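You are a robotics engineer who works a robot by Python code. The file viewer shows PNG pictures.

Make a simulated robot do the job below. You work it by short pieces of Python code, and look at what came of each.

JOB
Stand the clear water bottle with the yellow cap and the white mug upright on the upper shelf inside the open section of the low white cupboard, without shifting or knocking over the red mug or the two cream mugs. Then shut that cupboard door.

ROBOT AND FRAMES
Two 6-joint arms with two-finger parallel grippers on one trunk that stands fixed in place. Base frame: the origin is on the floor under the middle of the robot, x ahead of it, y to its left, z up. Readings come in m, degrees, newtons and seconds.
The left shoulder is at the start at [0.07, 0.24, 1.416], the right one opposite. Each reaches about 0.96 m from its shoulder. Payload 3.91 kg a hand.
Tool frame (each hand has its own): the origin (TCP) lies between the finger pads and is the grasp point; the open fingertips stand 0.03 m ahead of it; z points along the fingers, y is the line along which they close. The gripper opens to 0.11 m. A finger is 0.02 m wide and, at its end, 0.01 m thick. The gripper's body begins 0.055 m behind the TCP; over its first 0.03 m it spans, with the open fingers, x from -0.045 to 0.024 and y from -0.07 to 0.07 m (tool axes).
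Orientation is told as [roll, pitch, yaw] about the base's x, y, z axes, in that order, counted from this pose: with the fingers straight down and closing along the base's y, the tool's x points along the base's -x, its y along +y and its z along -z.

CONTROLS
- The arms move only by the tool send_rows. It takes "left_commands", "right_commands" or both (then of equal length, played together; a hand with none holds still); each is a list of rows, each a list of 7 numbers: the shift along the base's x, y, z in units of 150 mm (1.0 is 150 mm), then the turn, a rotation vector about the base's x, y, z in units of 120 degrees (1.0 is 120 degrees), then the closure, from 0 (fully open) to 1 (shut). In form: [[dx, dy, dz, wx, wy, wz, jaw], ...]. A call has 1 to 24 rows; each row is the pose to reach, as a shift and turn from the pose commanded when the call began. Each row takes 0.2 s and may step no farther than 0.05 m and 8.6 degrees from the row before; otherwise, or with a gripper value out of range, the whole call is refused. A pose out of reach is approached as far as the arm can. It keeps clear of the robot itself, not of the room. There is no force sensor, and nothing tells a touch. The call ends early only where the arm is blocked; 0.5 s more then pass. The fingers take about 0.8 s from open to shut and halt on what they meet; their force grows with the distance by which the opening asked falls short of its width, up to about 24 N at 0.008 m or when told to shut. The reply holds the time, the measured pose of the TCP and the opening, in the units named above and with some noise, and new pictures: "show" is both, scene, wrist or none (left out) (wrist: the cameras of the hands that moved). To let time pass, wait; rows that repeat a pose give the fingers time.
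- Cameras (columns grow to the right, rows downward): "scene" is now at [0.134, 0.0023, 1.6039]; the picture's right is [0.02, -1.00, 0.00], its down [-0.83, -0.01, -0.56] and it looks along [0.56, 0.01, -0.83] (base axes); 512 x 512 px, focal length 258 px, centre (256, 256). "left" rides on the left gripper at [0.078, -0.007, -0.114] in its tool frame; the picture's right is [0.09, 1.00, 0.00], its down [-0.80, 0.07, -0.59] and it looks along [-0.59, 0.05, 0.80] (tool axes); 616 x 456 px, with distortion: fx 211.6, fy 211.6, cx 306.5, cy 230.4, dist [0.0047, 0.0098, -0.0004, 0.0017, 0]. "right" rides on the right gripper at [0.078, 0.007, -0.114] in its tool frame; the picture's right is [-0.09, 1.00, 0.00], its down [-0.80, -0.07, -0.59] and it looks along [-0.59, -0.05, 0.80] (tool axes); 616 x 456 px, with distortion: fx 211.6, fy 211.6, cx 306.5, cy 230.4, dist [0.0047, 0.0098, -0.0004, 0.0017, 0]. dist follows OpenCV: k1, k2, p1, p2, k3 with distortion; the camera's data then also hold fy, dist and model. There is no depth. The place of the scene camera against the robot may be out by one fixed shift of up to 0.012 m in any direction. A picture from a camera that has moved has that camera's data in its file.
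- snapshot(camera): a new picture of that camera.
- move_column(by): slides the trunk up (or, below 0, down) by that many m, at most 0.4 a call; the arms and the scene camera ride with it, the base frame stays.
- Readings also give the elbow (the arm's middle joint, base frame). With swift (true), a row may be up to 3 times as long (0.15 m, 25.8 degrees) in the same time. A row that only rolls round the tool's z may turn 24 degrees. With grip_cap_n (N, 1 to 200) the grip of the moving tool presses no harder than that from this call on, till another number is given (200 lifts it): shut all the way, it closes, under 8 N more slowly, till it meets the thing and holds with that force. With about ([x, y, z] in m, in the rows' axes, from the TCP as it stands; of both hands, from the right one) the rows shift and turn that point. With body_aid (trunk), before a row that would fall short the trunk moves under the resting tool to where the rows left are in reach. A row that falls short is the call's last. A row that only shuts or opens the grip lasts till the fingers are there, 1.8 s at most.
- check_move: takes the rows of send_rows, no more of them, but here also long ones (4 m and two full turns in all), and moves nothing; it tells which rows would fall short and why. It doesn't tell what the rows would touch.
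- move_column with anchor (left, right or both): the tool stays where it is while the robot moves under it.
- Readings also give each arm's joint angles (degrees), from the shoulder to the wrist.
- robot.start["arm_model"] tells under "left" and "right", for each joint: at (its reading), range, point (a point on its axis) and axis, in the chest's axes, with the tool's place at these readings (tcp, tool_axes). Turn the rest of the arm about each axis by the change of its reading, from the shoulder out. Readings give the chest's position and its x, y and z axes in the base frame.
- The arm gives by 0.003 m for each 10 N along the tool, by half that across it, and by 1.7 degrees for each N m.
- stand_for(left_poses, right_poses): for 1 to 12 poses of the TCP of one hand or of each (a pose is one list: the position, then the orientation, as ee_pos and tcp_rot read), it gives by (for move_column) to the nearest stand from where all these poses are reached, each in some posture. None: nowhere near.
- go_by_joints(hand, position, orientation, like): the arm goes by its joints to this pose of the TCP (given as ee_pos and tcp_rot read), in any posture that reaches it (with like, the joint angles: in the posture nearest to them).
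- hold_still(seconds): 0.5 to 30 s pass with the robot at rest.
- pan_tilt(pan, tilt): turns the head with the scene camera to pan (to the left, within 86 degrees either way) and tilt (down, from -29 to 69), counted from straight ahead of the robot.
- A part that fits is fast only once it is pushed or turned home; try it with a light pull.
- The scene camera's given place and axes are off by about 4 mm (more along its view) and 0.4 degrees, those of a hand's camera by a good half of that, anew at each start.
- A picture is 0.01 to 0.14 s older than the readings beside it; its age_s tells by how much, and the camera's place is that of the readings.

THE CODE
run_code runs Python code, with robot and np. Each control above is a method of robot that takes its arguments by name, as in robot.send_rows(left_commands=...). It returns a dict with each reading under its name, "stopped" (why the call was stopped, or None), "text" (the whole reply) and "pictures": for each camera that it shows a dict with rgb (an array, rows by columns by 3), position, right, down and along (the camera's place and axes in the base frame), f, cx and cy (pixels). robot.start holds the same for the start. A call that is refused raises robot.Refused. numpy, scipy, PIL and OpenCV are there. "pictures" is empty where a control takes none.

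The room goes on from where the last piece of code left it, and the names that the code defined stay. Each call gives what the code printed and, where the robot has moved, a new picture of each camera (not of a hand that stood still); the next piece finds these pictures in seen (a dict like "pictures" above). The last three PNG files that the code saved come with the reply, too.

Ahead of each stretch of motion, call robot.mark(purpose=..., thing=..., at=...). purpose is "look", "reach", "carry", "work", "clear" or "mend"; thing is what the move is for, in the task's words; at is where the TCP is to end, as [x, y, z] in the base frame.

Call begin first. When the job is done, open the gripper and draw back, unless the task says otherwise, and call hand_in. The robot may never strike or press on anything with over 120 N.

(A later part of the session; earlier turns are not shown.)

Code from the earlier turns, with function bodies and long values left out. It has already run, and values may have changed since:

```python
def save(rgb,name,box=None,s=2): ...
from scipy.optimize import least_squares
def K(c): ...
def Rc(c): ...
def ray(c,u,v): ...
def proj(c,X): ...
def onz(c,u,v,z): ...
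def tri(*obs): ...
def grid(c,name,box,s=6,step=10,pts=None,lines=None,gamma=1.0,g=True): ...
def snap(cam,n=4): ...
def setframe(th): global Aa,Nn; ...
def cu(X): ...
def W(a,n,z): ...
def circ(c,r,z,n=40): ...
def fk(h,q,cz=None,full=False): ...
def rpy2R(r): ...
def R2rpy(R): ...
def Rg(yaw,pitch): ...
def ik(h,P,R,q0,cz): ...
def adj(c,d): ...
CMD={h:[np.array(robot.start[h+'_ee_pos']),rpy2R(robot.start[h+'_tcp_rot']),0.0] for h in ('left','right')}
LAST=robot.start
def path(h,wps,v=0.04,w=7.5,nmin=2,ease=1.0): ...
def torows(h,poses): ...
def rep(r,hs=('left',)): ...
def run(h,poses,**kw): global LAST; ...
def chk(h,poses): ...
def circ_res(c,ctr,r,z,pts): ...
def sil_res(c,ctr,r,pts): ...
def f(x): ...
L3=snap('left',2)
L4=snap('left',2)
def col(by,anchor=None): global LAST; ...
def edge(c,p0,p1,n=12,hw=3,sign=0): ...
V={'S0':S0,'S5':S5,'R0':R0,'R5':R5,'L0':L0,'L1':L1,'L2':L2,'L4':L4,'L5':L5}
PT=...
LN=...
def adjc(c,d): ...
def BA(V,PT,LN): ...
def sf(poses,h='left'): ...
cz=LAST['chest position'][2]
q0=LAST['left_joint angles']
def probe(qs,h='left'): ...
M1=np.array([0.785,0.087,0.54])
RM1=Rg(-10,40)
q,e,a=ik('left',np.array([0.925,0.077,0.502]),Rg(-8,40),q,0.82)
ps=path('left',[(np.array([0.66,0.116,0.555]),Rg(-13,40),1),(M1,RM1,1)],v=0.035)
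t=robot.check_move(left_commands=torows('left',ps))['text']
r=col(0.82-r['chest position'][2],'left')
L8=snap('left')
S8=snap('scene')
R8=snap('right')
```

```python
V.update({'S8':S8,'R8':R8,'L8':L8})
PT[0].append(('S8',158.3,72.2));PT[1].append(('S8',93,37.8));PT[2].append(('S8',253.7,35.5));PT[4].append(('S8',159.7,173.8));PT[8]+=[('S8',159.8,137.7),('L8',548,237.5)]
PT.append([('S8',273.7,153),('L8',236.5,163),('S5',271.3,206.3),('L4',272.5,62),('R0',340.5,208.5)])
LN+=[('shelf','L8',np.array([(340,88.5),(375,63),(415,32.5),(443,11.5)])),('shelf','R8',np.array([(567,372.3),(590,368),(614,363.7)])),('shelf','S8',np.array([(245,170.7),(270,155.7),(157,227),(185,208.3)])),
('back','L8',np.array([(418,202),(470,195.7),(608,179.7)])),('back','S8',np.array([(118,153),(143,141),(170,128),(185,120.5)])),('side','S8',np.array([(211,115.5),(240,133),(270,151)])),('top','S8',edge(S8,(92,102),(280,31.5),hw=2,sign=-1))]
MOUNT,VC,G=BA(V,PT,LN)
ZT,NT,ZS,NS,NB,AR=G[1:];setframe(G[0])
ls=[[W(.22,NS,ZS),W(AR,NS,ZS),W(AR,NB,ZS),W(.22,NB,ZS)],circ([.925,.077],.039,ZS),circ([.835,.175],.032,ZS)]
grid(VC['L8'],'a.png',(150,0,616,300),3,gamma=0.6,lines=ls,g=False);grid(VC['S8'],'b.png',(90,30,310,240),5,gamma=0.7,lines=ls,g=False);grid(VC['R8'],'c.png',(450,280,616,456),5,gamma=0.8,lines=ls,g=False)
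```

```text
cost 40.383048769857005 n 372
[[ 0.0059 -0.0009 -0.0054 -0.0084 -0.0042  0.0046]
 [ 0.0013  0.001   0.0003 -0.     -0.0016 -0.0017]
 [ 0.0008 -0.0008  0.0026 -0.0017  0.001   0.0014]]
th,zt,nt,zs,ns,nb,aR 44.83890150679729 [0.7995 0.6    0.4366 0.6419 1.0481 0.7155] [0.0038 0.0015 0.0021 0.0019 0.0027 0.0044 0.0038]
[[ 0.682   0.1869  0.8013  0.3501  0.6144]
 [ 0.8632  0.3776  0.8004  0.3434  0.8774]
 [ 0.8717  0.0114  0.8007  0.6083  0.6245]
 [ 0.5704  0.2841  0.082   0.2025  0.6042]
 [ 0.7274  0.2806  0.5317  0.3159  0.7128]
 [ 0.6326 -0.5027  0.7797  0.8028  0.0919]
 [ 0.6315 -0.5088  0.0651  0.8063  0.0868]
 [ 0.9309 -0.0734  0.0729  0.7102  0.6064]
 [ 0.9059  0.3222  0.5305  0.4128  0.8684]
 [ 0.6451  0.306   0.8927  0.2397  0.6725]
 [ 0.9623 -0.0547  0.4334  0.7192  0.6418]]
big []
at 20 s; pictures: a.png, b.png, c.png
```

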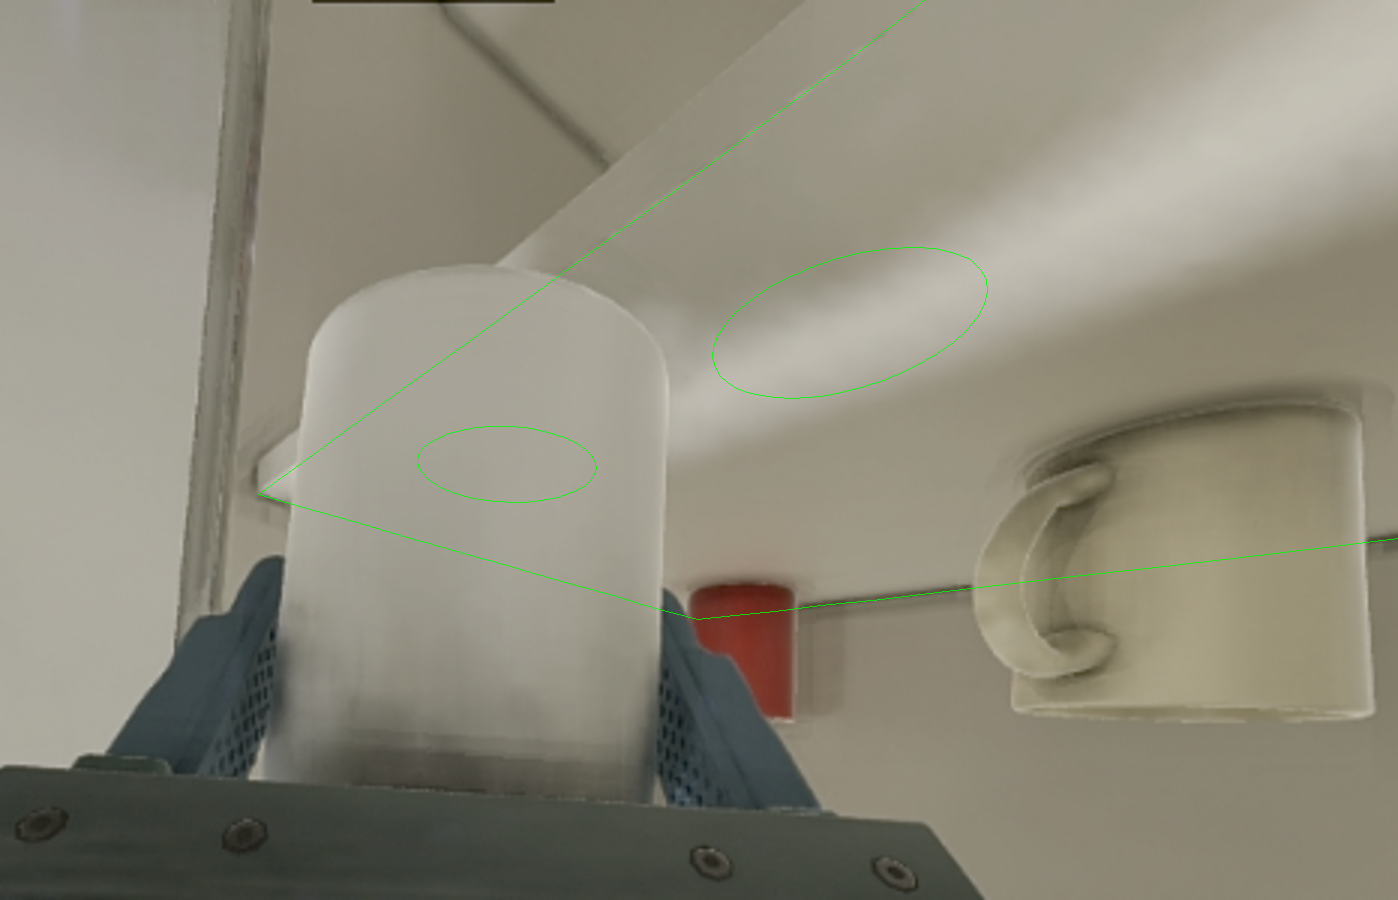

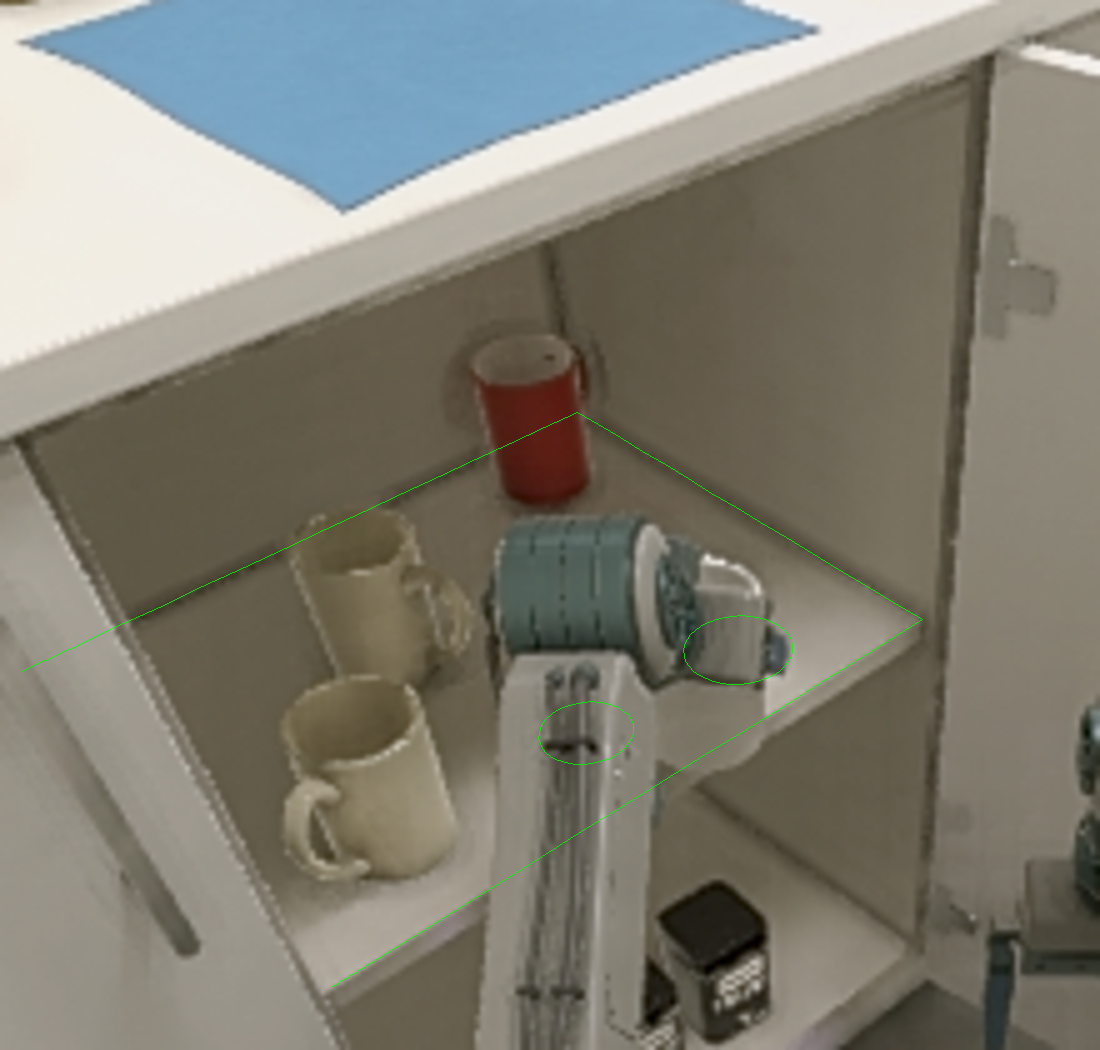

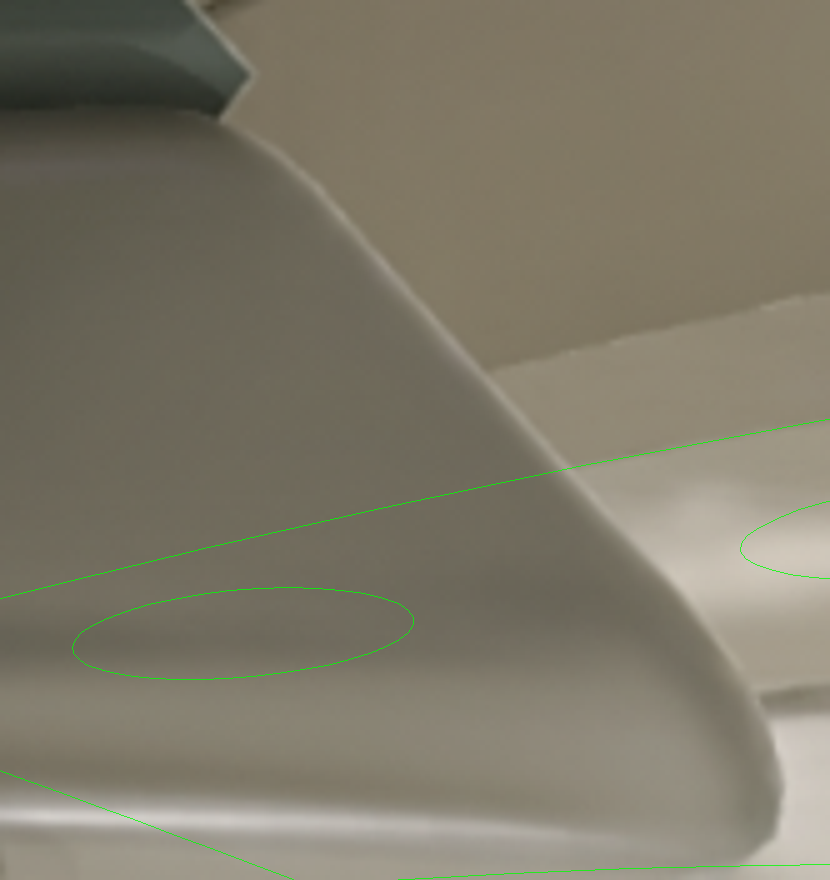

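```python
MP=np.array([0.932,0.080,0.5035]);RMP=Rg(-7,40)
ps=path('left',[(np.array([0.90,0.081,0.530]),Rg(-8,40),1),(MP+[0,0,0.012],RMP,1)],v=0.03)
ps+=[(MP+[0,0,d],RMP,1) for d in (0.007,0.003,0.0)]
t=robot.check_move(left_commands=torows('left',ps))['text'];print(t)
assert 'every row' in t
robot.mark(purpose='carry',thing='white mug',at=MP.tolist())
r=run('left',ps)
L9=snap('left');S9=snap('scene');R9=snap('right')
a=np.hstack([L3['rgb'][30:290,190:430],L8['rgb'][30:290,190:430],L9['rgb'][30:290,190:430]]);save((255*(a/255.)**0.7).astype(np.uint8),'a.png',None,2.2)
grid(S9,'b.png',(130,80,310,240),6,gamma=0.7,g=False)
```

```text
every row is in reach
t 23.6 stopped None chest [0.0026, -0.001, 0.8189]
left [0.9332, 0.0792, 0.5041] [0.1, -49.6, -7.2] open 0.0783 q [61.2, -11.2, 0.0, 29.6, -8.5, -41.5, 4.0] | cmd [0.932  0.08   0.5035] [  0. -50.  -7.]
at 24 s; pictures: scene, left, a.png, b.png
```

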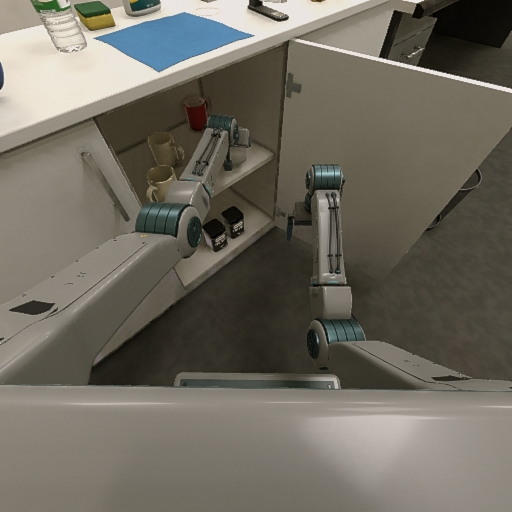

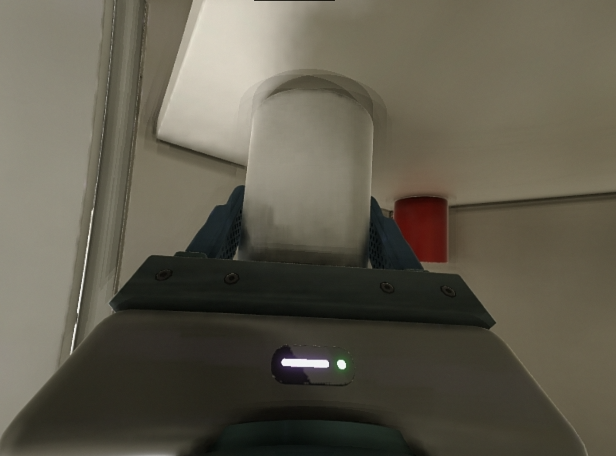

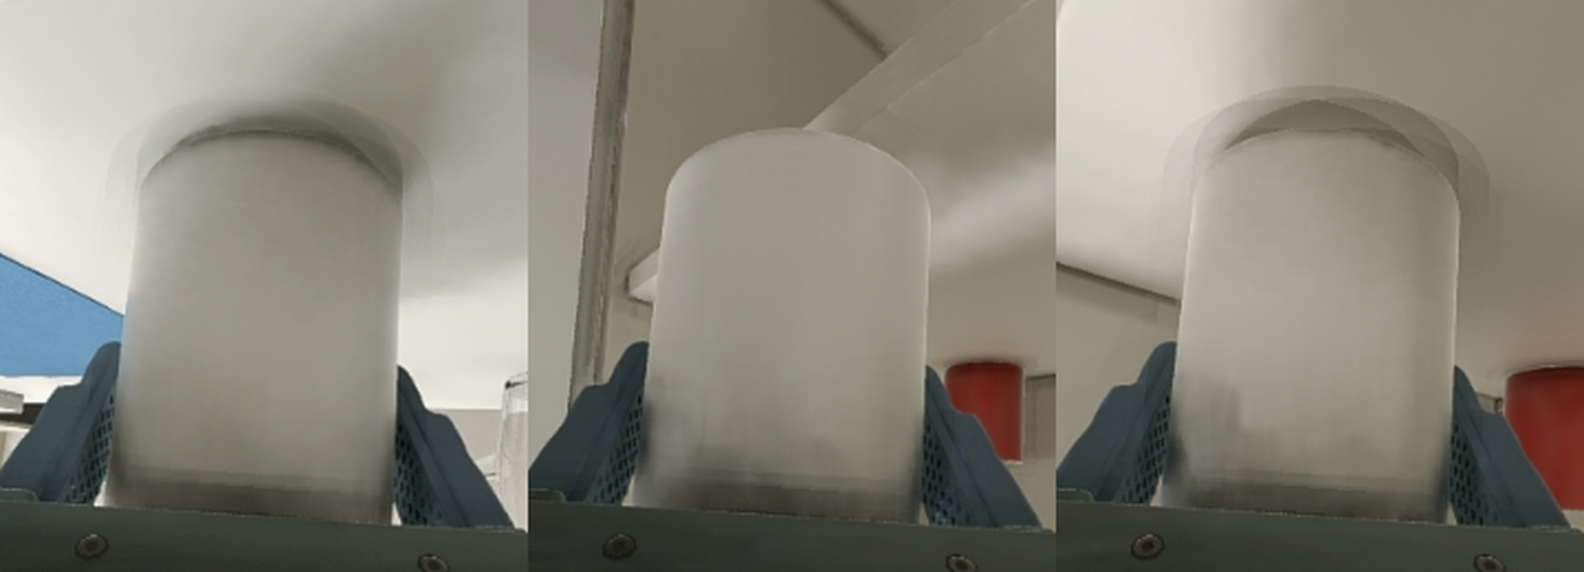

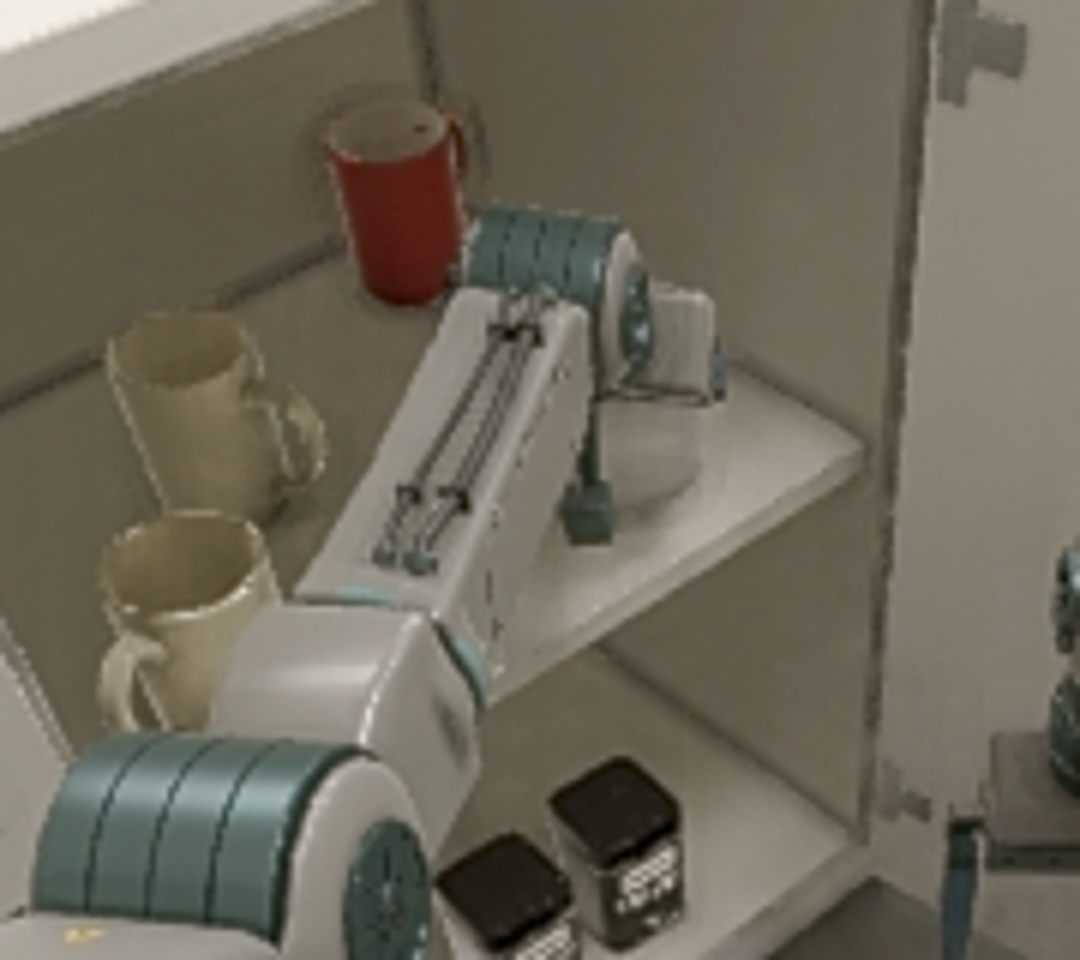

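```python
grid(L9,'a.png',(130,0,330,190),6,gamma=0.7)
grid(L9,'b.png',(360,160,616,290),5,gamma=0.6)
c=adjc(L9,MOUNT[2])
print(proj(c,[W(AR,NS,ZS)]),proj(c,[W(a,NB,ZS) for a in (0.4,0.5,0.55)]))
```

```text
[[151.035  137.1819]] [[762.5745 180.2252]
 [553.6294 198.4214]
 [499.1726 202.9449]]
at 24 s; pictures: a.png, b.png
```

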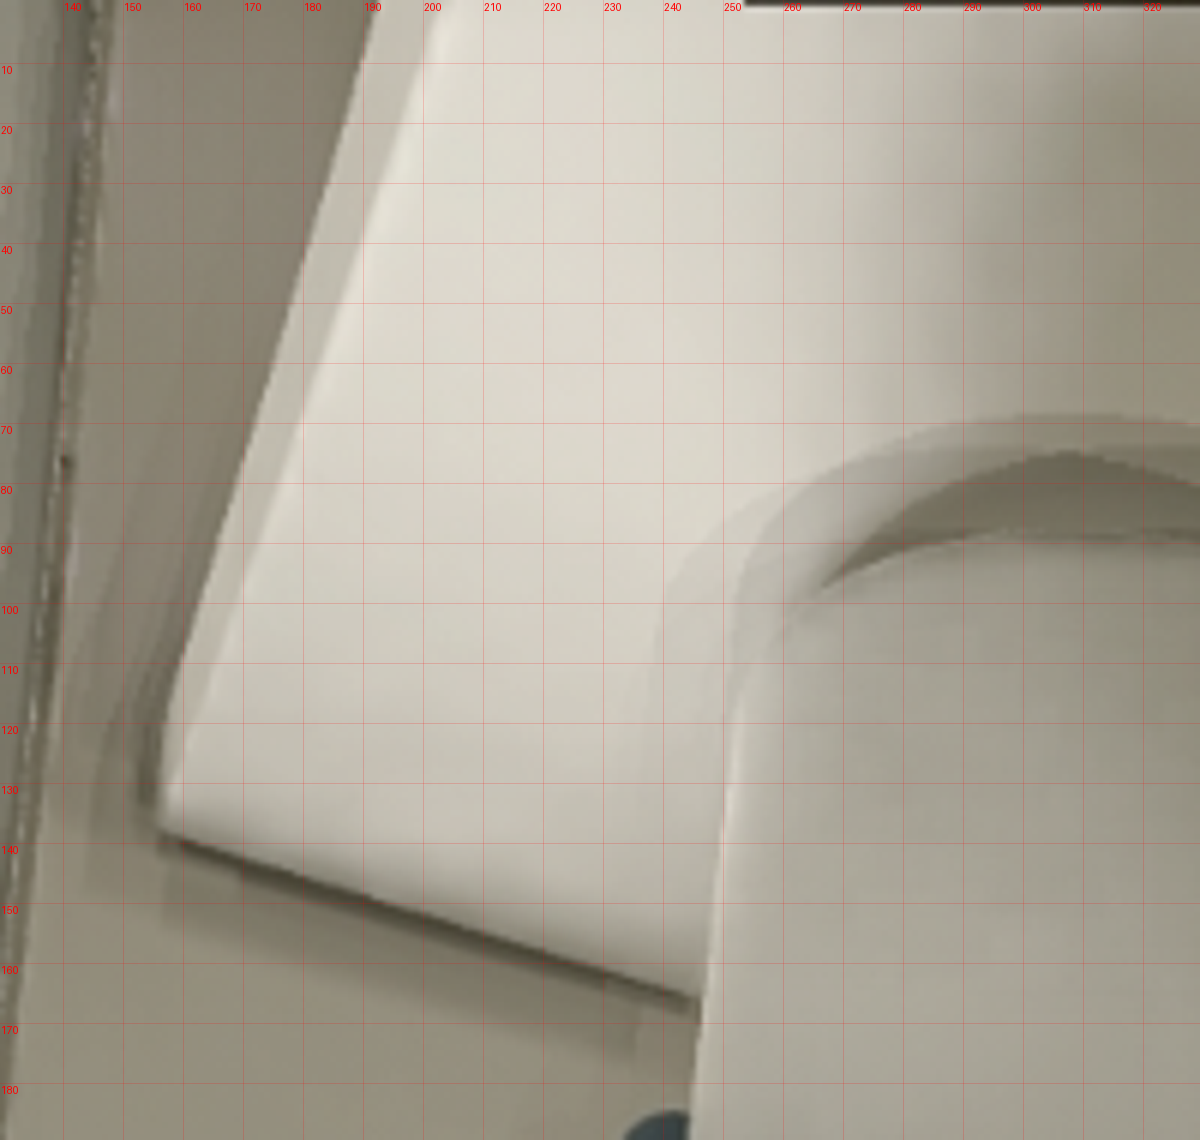

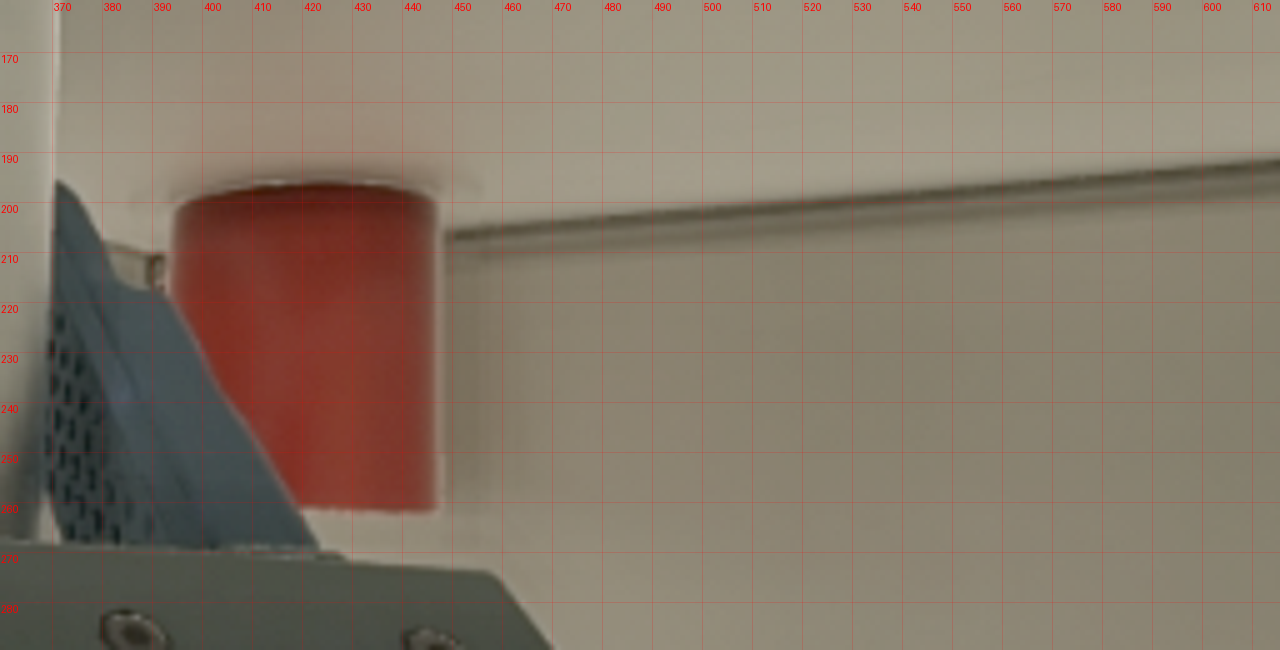

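```python
V['L9']=L9
PT[-1].append(('L9',155.5,137.7))
LN+=[('shelf','L9',edge(L9,(201.5,3),(166,107),hw=2,sign=1)),('side','L9',np.array([(162,140.5),(200,152),(243,165.3)])),('back','L9',np.array([(452,206.3),(530,199.3),(612,192.2)]))]
MOUNT,VC,G=BA(V,PT,LN)
print(LN[-3][2][[0,-1]])
print(np.abs(L9['rgb'][80:260,250:370].astype(int)-L8['rgb'][80:260,250:370]).mean())
for c in (L3,L4,L8,L9): print(edge(c,(295,89),(322,89),n=3,hw=3)[:,1],edge(c,(251,130),(246,175),n=3,hw=3)[:,0])
```

```text
cost 42.96664068412177 n 398
[[ 0.0063 -0.0008 -0.0052 -0.0078 -0.005   0.0044]
 [ 0.0015  0.0009  0.0005 -0.0006 -0.0013 -0.0016]
 [ 0.0006 -0.0007  0.0026 -0.0024  0.0021  0.0019]]
th,zt,nt,zs,ns,nb,aR 44.841332587710255 [0.7998 0.6002 0.4357 0.6434 1.0512 0.7164] [0.0034 0.0015 0.002  0.0017 0.0025 0.004  0.0034]
[[ 0.6822  0.1871  0.8016  0.3484  0.6157]
 [ 0.8637  0.3781  0.8007  0.3409  0.879 ]
 [ 0.8723  0.0118  0.8009  0.6067  0.6268]
 [ 0.5712  0.2847  0.0819  0.2009  0.6057]
 [ 0.728   0.2811  0.5318  0.314   0.7144]
 [ 0.633  -0.5022  0.7798  0.8024  0.0948]
 [ 0.6325 -0.5093  0.0625  0.8071  0.0894]
 [ 0.9319 -0.0729  0.0727  0.7088  0.6094]
 [ 0.9067  0.3229  0.5307  0.4103  0.8706]
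 [ 0.6452  0.3061  0.893   0.2379  0.6734]
 [ 0.9626 -0.0539  0.4349  0.717   0.6445]]
big []
[[199.6072   2.3539]
 [164.1072 106.3539]]
13.82820987654321
[92.  88.5 92. ] [251.6957 249.4939 245.5031]
[88.6 87.7 89.3] [251.0994 248.4006 245.4037]
[88.6 87.5 91.7] [251.0994 248.1024 245.6024]
[88.6 89.9 92. ] [250.7018 248.2018 245.6024]
at 24 s; pictures: none, as the robot has not moved
```

```python
MP2=MP-[0,0,0.0035]
robot.mark(purpose='carry',thing='white mug',at=MP2.tolist())
r=run('left',[(MP2,RMP,1)])
L10=snap('left')
a=np.hstack([L3['rgb'][30:290,190:430],L9['rgb'][30:290,190:430],L10['rgb'][30:290,190:430]]);save((255*(a/255.)**0.7).astype(np.uint8),'a.png',None,2.2)
print(L9['position'],L10['position'])
```

```text
t 24.3 stopped None chest [0.0026, -0.001, 0.8189]
left [0.9326, 0.0805, 0.5002] [0.1, -49.6, -7.2] open 0.0783 q [61.1, -11.2, 0.0, 29.3, -8.5, -41.0, 3.9] | cmd [0.932 0.08  0.5  ] [  0. -50.  -7.]
[0.7963 0.0899 0.5182] [0.7945 0.0899 0.514 ]
at 24 s; pictures: scene, left, a.png
```

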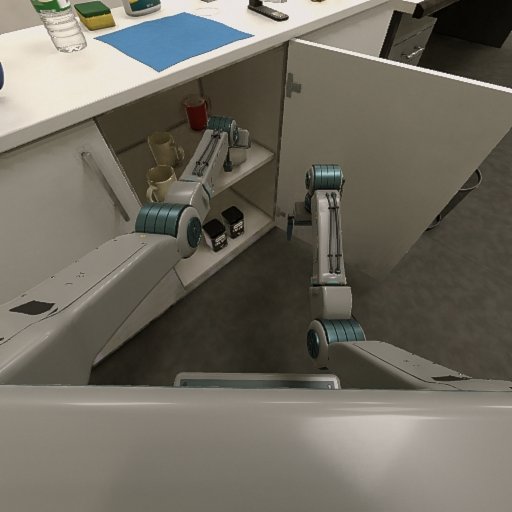

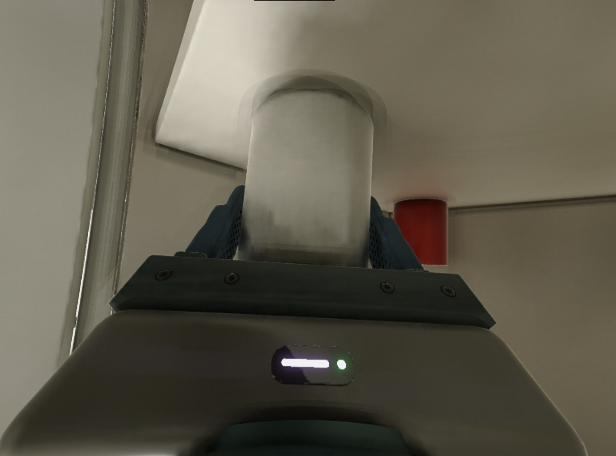

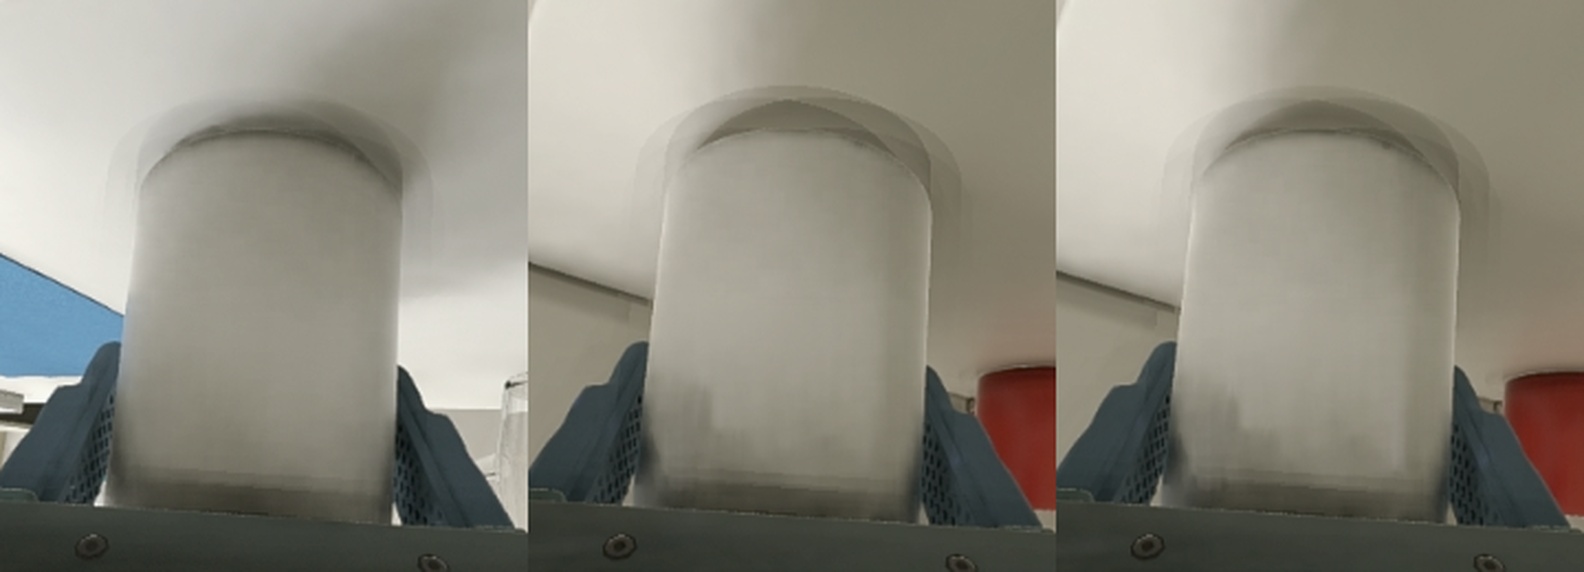

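```python
MP3=MP2-[0,0,0.0015]
robot.mark(purpose='clear',thing='white mug',at=MP3.tolist())
r=run('left',[(MP3,RMP,1),(MP3,RMP,0.0)])
L11=snap('left')
a=np.hstack([L3['rgb'][30:290,190:430],L10['rgb'][30:290,190:430],L11['rgb'][30:290,190:430]]);save((255*(a/255.)**0.7).astype(np.uint8),'a.png',None,2.2)
print(L10['position'],L11['position'])
for c in (L3,L10,L11): print(c['rgb'][82:98,300:316].mean((1,2)).round())
```

```text
t 25.2 stopped None chest [0.0022, -0.0011, 0.819]
left [0.9335, 0.0797, 0.5007] [0.3, -50.1, -7.3] open 0.1101 q [61.0, -11.2, 0.0, 29.2, -8.7, -40.4, 4.0] | cmd [0.932  0.08   0.4985] [  0. -50.  -7.]
[0.7945 0.0899 0.514 ] [0.7955 0.0911 0.5126]
[84. 74. 68. 65. 63. 63. 65. 50. 49. 56. 64. 74. 82. 86. 88. 92.]
[ 61.  61.  62.  64.  65.  67.  65.  51.  62.  76.  88.  96. 102. 106.
 109. 111.]
[ 73.  68.  65.  64.  65.  58.  47.  49.  60.  71.  80.  87.  93.  98.
  99. 100.]
at 25 s; pictures: scene, left, a.png
```

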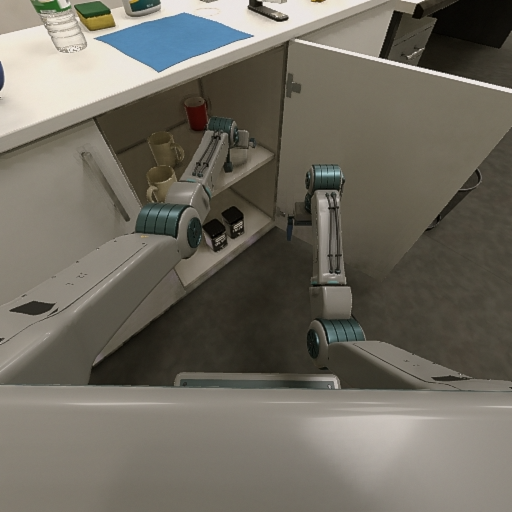

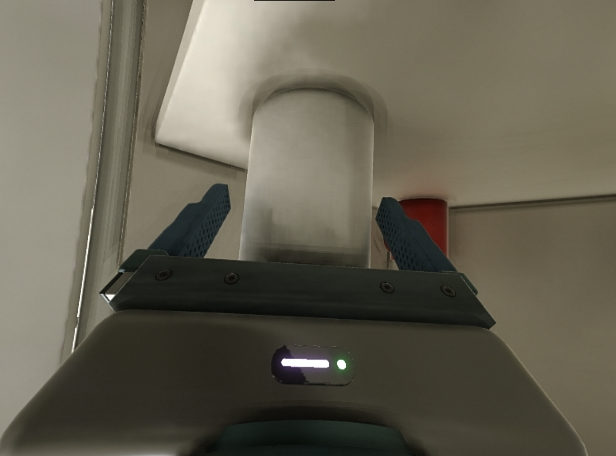

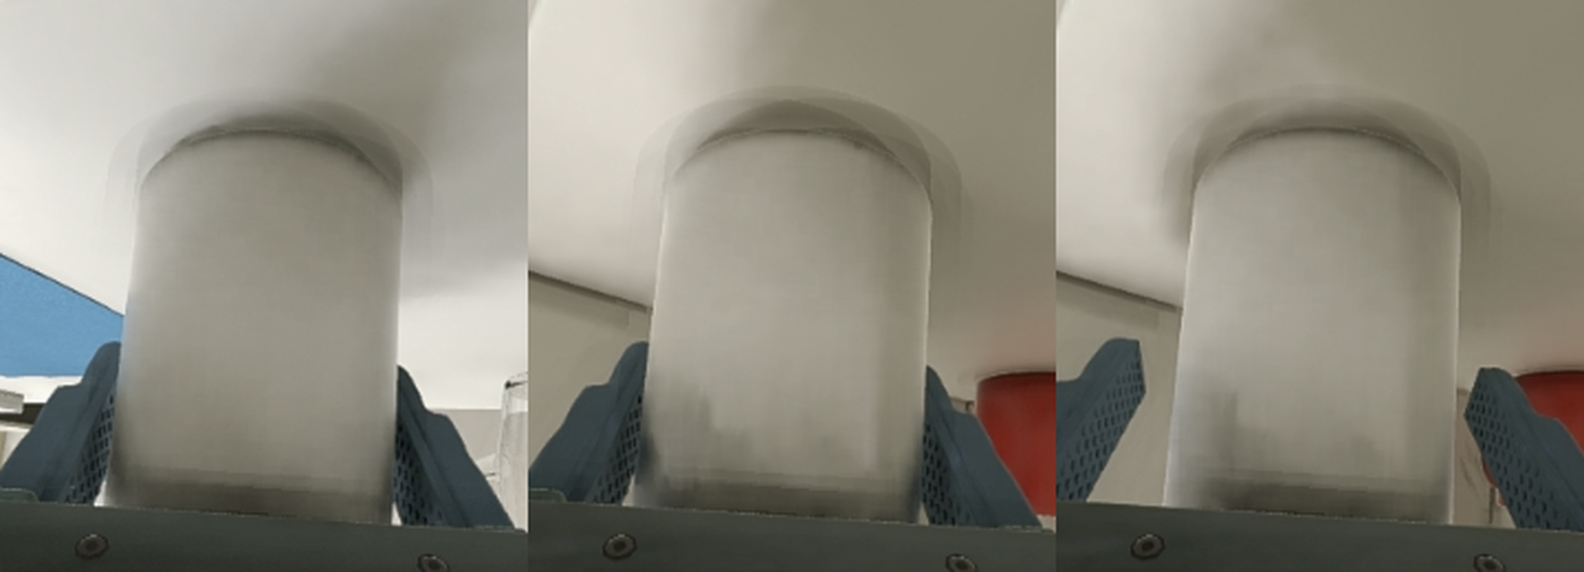

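```python
SB2=np.array([0.585,0.11,0.55]);RS2=Rg(-26,22)
ps=path('left',[(np.array([0.855,0.088,0.535]),Rg(-8,39),0),(np.array([0.73,0.10,0.548]),Rg(-17,30),0),(SB2,RS2,0)],v=0.042)
q=LAST['left_joint angles']
for P,R,j in ps:
    q,e,a=ik('left',P,R,q,0.819);print(P.round(3),q.round(0),round(e,4))
t=robot.check_move(left_commands=torows('left',ps))['text'];print(t)
assert 'every row' in t
robot.mark(purpose='clear',thing='white mug',at=SB2.tolist())
r=run('left',ps)
L12=snap('left');S12=snap('scene')
grid(L12,'a.png',(150,0,616,300),3,step=20,gamma=0.6);grid(S12,'b.png',(130,80,310,240),6,gamma=0.7)
```

```text
[0.923 0.081 0.504] [ 59. -11.   0.  34.  -9. -43.   4.] 0.0
[0.9   0.083 0.518] [ 53. -12.   0.  47.  -8. -50.   1.] 0.0
[0.863 0.087 0.533] [ 46. -13.   0.  62.  -8. -58.  -2.] 0.0
[0.824 0.091 0.54 ] [ 40. -14.   0.  74.  -7. -62.  -5.] 0.0
[0.784 0.095 0.545] [ 33. -14.   0.  85.  -3. -64. -11.] 0.0
[0.743 0.099 0.548] [ 27. -14.   0.  94.   2. -64. -16.] 0.0
[0.702 0.102 0.549] [ 21. -14.   0. 103.   6. -65. -21.] 0.0
[0.661 0.105 0.549] [ 16. -14.   0. 110.  10. -66. -24.] 0.0
[0.622 0.108 0.55 ] [ 10. -13.   0. 116.  15. -67. -27.] 0.0
[0.595 0.109 0.55 ] [  7. -13.   0. 120.  18. -67. -29.] 0.0
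[0.585 0.11  0.55 ] [  5. -13.   0. 122.  19. -67. -30.] 0.0
left hand would fall short: row 7, 8, 9, 10, 11 (row 7: the arm would meet the robot's body; short by 0.039 m and 4.0 degrees; the last pose is in reach with the trunk moved by 0.05 m; with body_aid the robot looks for a place from which the rows are in reach)
Traceback (most recent call last):
  File "code24", line 8, in <module>
    assert 'every row' in t
           ^^^^^^^^^^^^^^^^
AssertionError
at 25 s; pictures: scene
```

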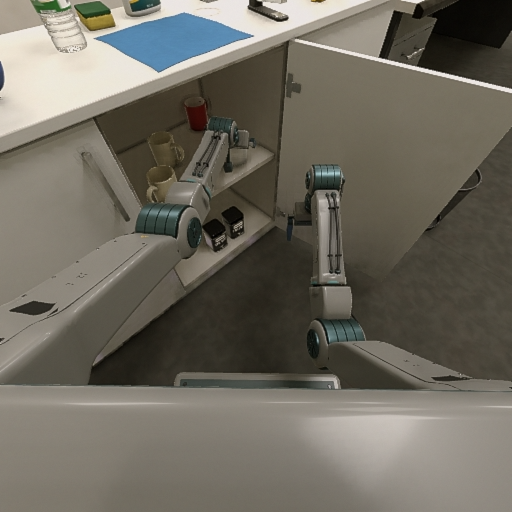

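```python
SB2=np.array([0.588,0.116,0.548]);RS2=Rg(-28,22)
ps=path('left',[(np.array([0.855,0.089,0.533]),Rg(-9,39),0),(np.array([0.72,0.108,0.545]),Rg(-22,30),0),(SB2,RS2,0)],v=0.042)
q=LAST['left_joint angles']
for P,R,j in ps:
    q,e,a=ik('left',P,R,q,0.819);print(P.round(3),q.round(0),round(e,4))
t=robot.check_move(left_commands=torows('left',ps))['text'];print(t)
assert 'every row' in t
robot.mark(purpose='clear',thing='white mug',at=SB2.tolist())
r=run('left',ps)
L12=snap('left');S12=snap('scene')
grid(L12,'a.png',(150,0,616,300),3,step=20,gamma=0.6);grid(S12,'b.png',(130,80,310,240),6,gamma=0.7)
```

```text
[0.923 0.081 0.504] [ 59. -11.   0.  34.  -9. -43.   4.] 0.0
[0.899 0.084 0.517] [ 53. -12.   0.  47.  -8. -50.   1.] 0.0
[0.863 0.088 0.531] [ 46. -13.   0.  62.  -7. -57.  -3.] 0.0
[0.825 0.093 0.537] [ 40. -13.   0.  74.  -4. -62.  -7.] 0.0
[0.785 0.1   0.541] [ 34. -12.   0.  84.   1. -65. -14.] 0.0
[0.744 0.105 0.544] [ 28. -11.   0.  94.   8. -66. -19.] 0.0
[0.704 0.109 0.546] [ 22. -11.   0. 102.  12. -67. -23.] 0.0
[0.664 0.112 0.547] [ 17. -10.   0. 109.  16. -68. -26.] 0.0
[0.624 0.115 0.548] [ 11. -10.   0. 115.  20. -68. -28.] 0.0
[0.598 0.116 0.548] [  8. -10.   0. 119.  22. -67. -29.] 0.0
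[0.588 0.116 0.548] [  6. -10.   0. 121.  22. -67. -30.] 0.0
every row is in reach
t 28.6 stopped None chest [0.0027, -0.0001, 0.8183]
left [0.5877, 0.1154, 0.5478] [-0.7, -67.8, -27.4] open 0.1101 q [6.3, -10.0, 0.0, 121.3, 22.3, -67.5, -29.2] | cmd [0.588 0.116 0.548] [ -0. -68. -28.]
at 29 s; pictures: scene, left, a.png, b.png
```

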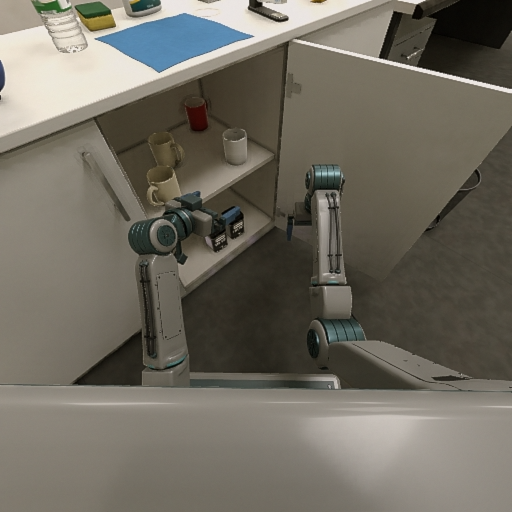

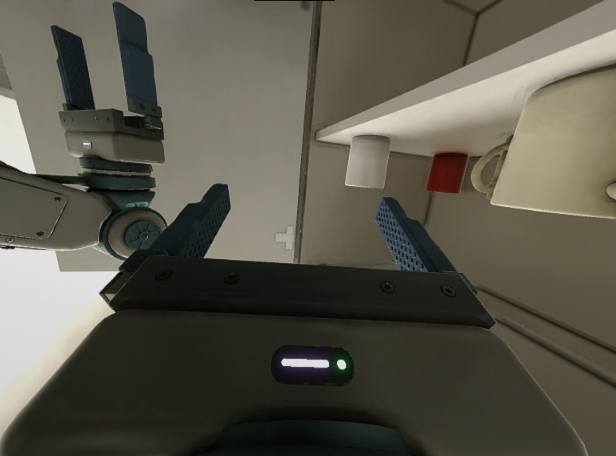

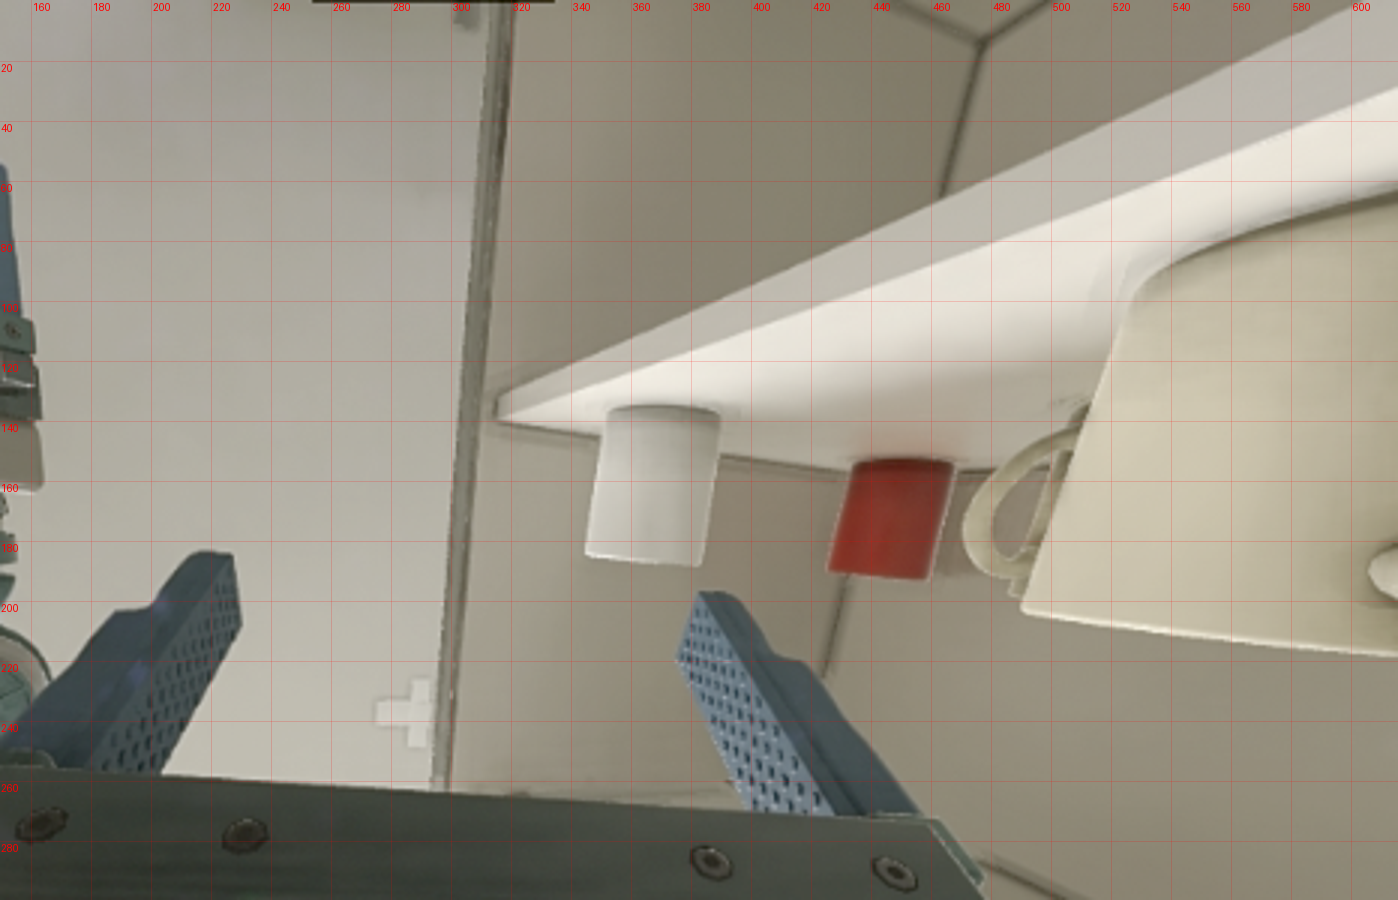

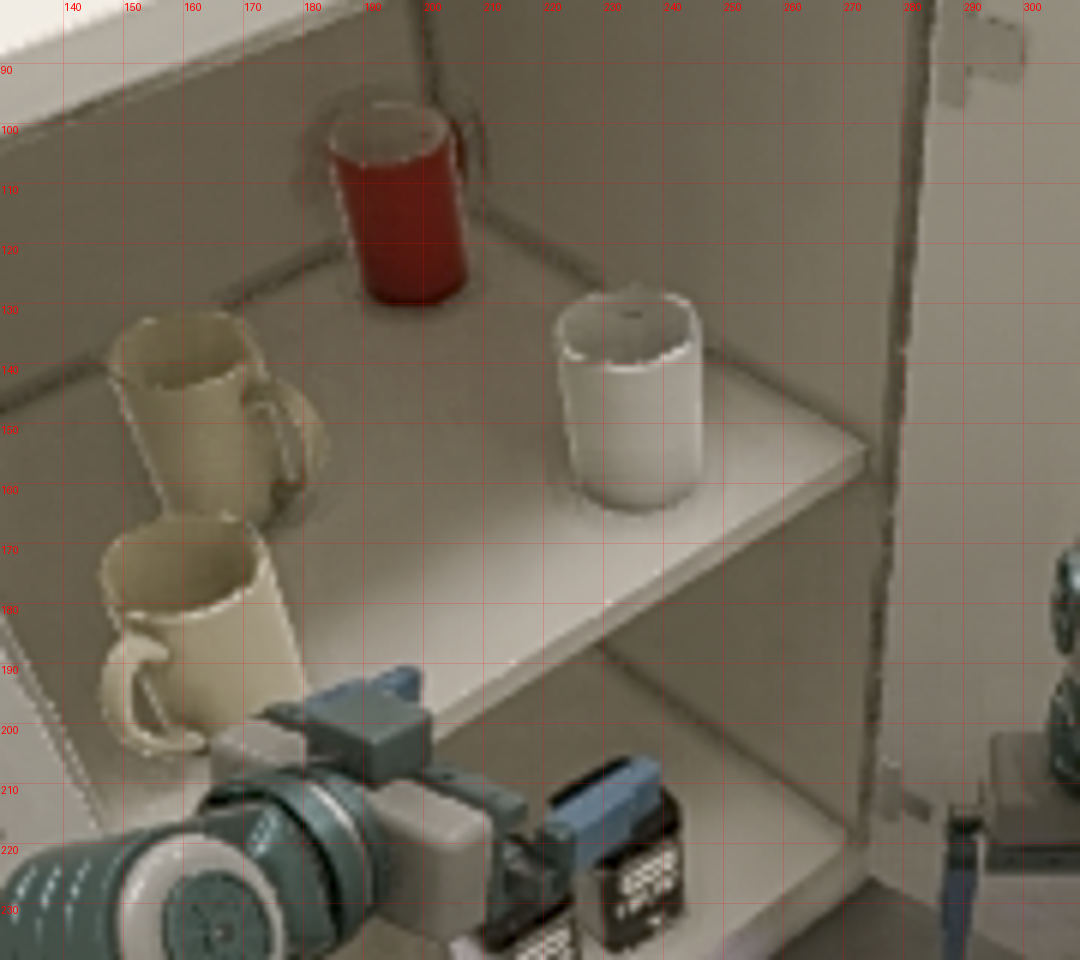

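```python
def f(x):
    return np.r_[sil_res(VC['L1'],x[:2],x[2],[(299,215),(332.7,212)]),sil_res(VC['L4'],x[:2],x[2],[(488.3,245),(554.5,245)]),sil_res(VC['L0'],x[:2],x[2],[(319.5,262),(354.5,262)])]
s=least_squares(f,[.813,.40,.032]);print(s.x,s.fun.round(1));bot=s.x
for v in (181,227,262,281,321,338):
    o,d=ray(VC['L4'],521,v);t=(np.linalg.norm(bot[:2]-o[:2])-(bot[2] if v<300 else 0.016))/np.linalg.norm(d[:2]);print(v,(o+t*d)[2].round(4))
BOT=np.array([bot[0],bot[1],0.897]);RB=Rg(25,22);preB=BOT-0.10*RB[:,2]
robot.mark(purpose='reach',thing='clear water bottle with the yellow cap',at=preB.tolist())
r=col(0.40)
CMD['left'][0]=np.array(r['left_ee_pos'])
ps=path('left',[(np.array([0.635,0.27,0.95]),Rg(8,22),0),(preB,RB,0)],v=0.042)
q=LAST['left_joint angles']
for P,R,j in ps:
    q,e,a=ik('left',P,R,q,r['chest position'][2]);print(P.round(3),q.round(0),round(e,4),fk('left',q,r['chest position'][2],True)[2][[3,5]].round(3).tolist())
t=robot.check_move(left_commands=torows('left',ps))['text'];print(t)
```

```text
[0.8115 0.4022 0.032 ] [ 0.3 -0.1  0.   0.3 -0.3 -0.1]
181 0.8014
227 0.8647
262 0.9118
281 0.9369
321 0.9918
338 1.0143
t 34.3 stopped None chest [0.0024, -0.0011, 1.2164]
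left [0.5887, 0.1159, 0.9482] [-0.6, -67.8, -27.4] open 0.1101 q [6.6, -10.1, 0.0, 121.8, 22.0, -68.2, -28.9] | cmd [0.588  0.116  0.9461] [ -0. -68. -28.]
right [0.6136, -0.1533, 0.8181] [-0.1, 0.1, 0.1] open 0.1098 q [28.4, -11.2, 0.0, 87.3, -11.0, -115.7, 0.6] | cmd [ 0.6128 -0.1528  0.8164] [0.  0.  0.1]
[0.589 0.125 0.948] [  6. -10.   0. 122.  20. -66. -27.] 0.0 [[0.133, 0.173, 0.817], [0.43, 0.201, 1.02]]
[0.591 0.147 0.949] [  6.  -8.   0. 122.  16. -64. -22.] 0.0 [[0.13, 0.182, 0.815], [0.426, 0.207, 1.02]]
[0.598 0.179 0.95 ] [  6.  -6.   0. 123.   9. -62. -14.] 0.0 [[0.131, 0.198, 0.814], [0.426, 0.216, 1.021]]
[0.609 0.212 0.95 ] [  7.  -4.   0. 121.   3. -61.  -6.] 0.0 [[0.139, 0.215, 0.813], [0.434, 0.226, 1.021]]
[0.623 0.245 0.95 ] [  9.  -1.   0. 119.  -3. -60.   2.] 0.0 [[0.151, 0.233, 0.815], [0.447, 0.236, 1.021]]
[0.638 0.276 0.95 ] [ 11.   2.   0. 117.  -9. -60.   9.] 0.0 [[0.166, 0.252, 0.818], [0.464, 0.248, 1.021]]
[0.662 0.307 0.947] [ 14.   4.   0. 112. -14. -60.  16.] 0.0 [[0.188, 0.269, 0.825], [0.492, 0.261, 1.018]]
[0.694 0.337 0.941] [ 18.   6.   0. 104. -18. -58.  22.] 0.0 [[0.215, 0.282, 0.836], [0.529, 0.275, 1.012]]
[0.718 0.356 0.936] [ 21.   7.   0.  99. -20. -57.  26.] 0.0 [[0.235, 0.289, 0.845], [0.557, 0.285, 1.007]]
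[0.727 0.363 0.934] [ 22.   7.   0.  97. -21. -57.  27.] 0.0 [[0.243, 0.291, 0.849], [0.568, 0.289, 1.006]]
every row is in reach
at 34 s; pictures: scene, right, left
```

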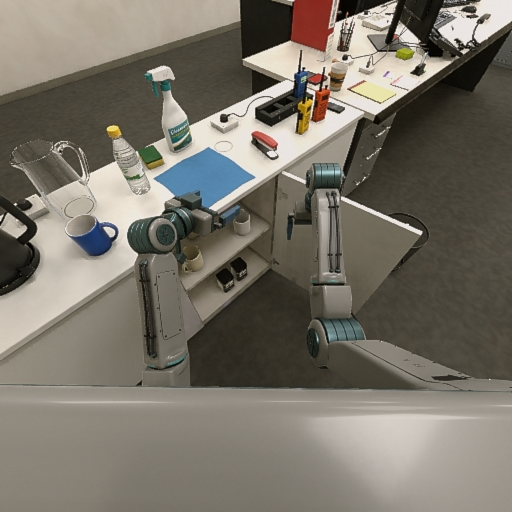

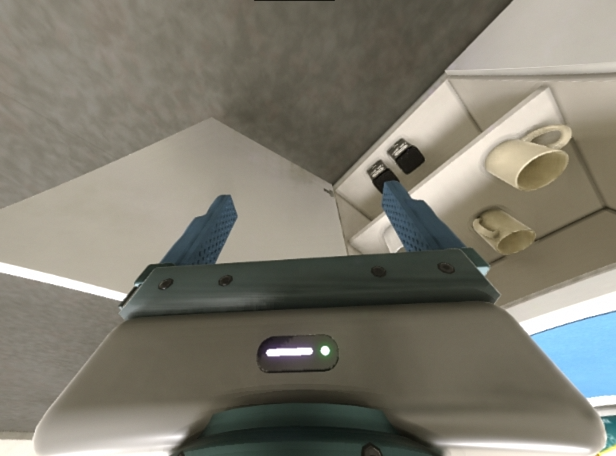

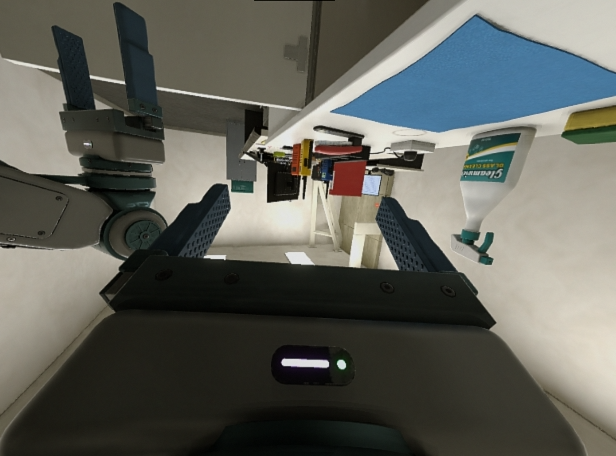

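```python
r=run('left',ps)
L13=snap('left');c=adjc(L13,MOUNT[2])
grid(c,'a.png',(150,0,470,300),4,lines=[circ(bot[:2],bot[2],z) for z in (0.80,0.865,0.912)])
```

```text
t 37.1 stopped None chest [0.0039, 0.0002, 1.2144]
left [0.7291, 0.3636, 0.9354] [-0.7, -67.9, 25.7] open 0.1101 q [22.4, 7.2, 0.0, 97.6, -21.1, -57.6, 27.1] | cmd [0.7275 0.3631 0.9345] [  0. -68.  25.]
at 37 s; pictures: scene, left, a.png
```

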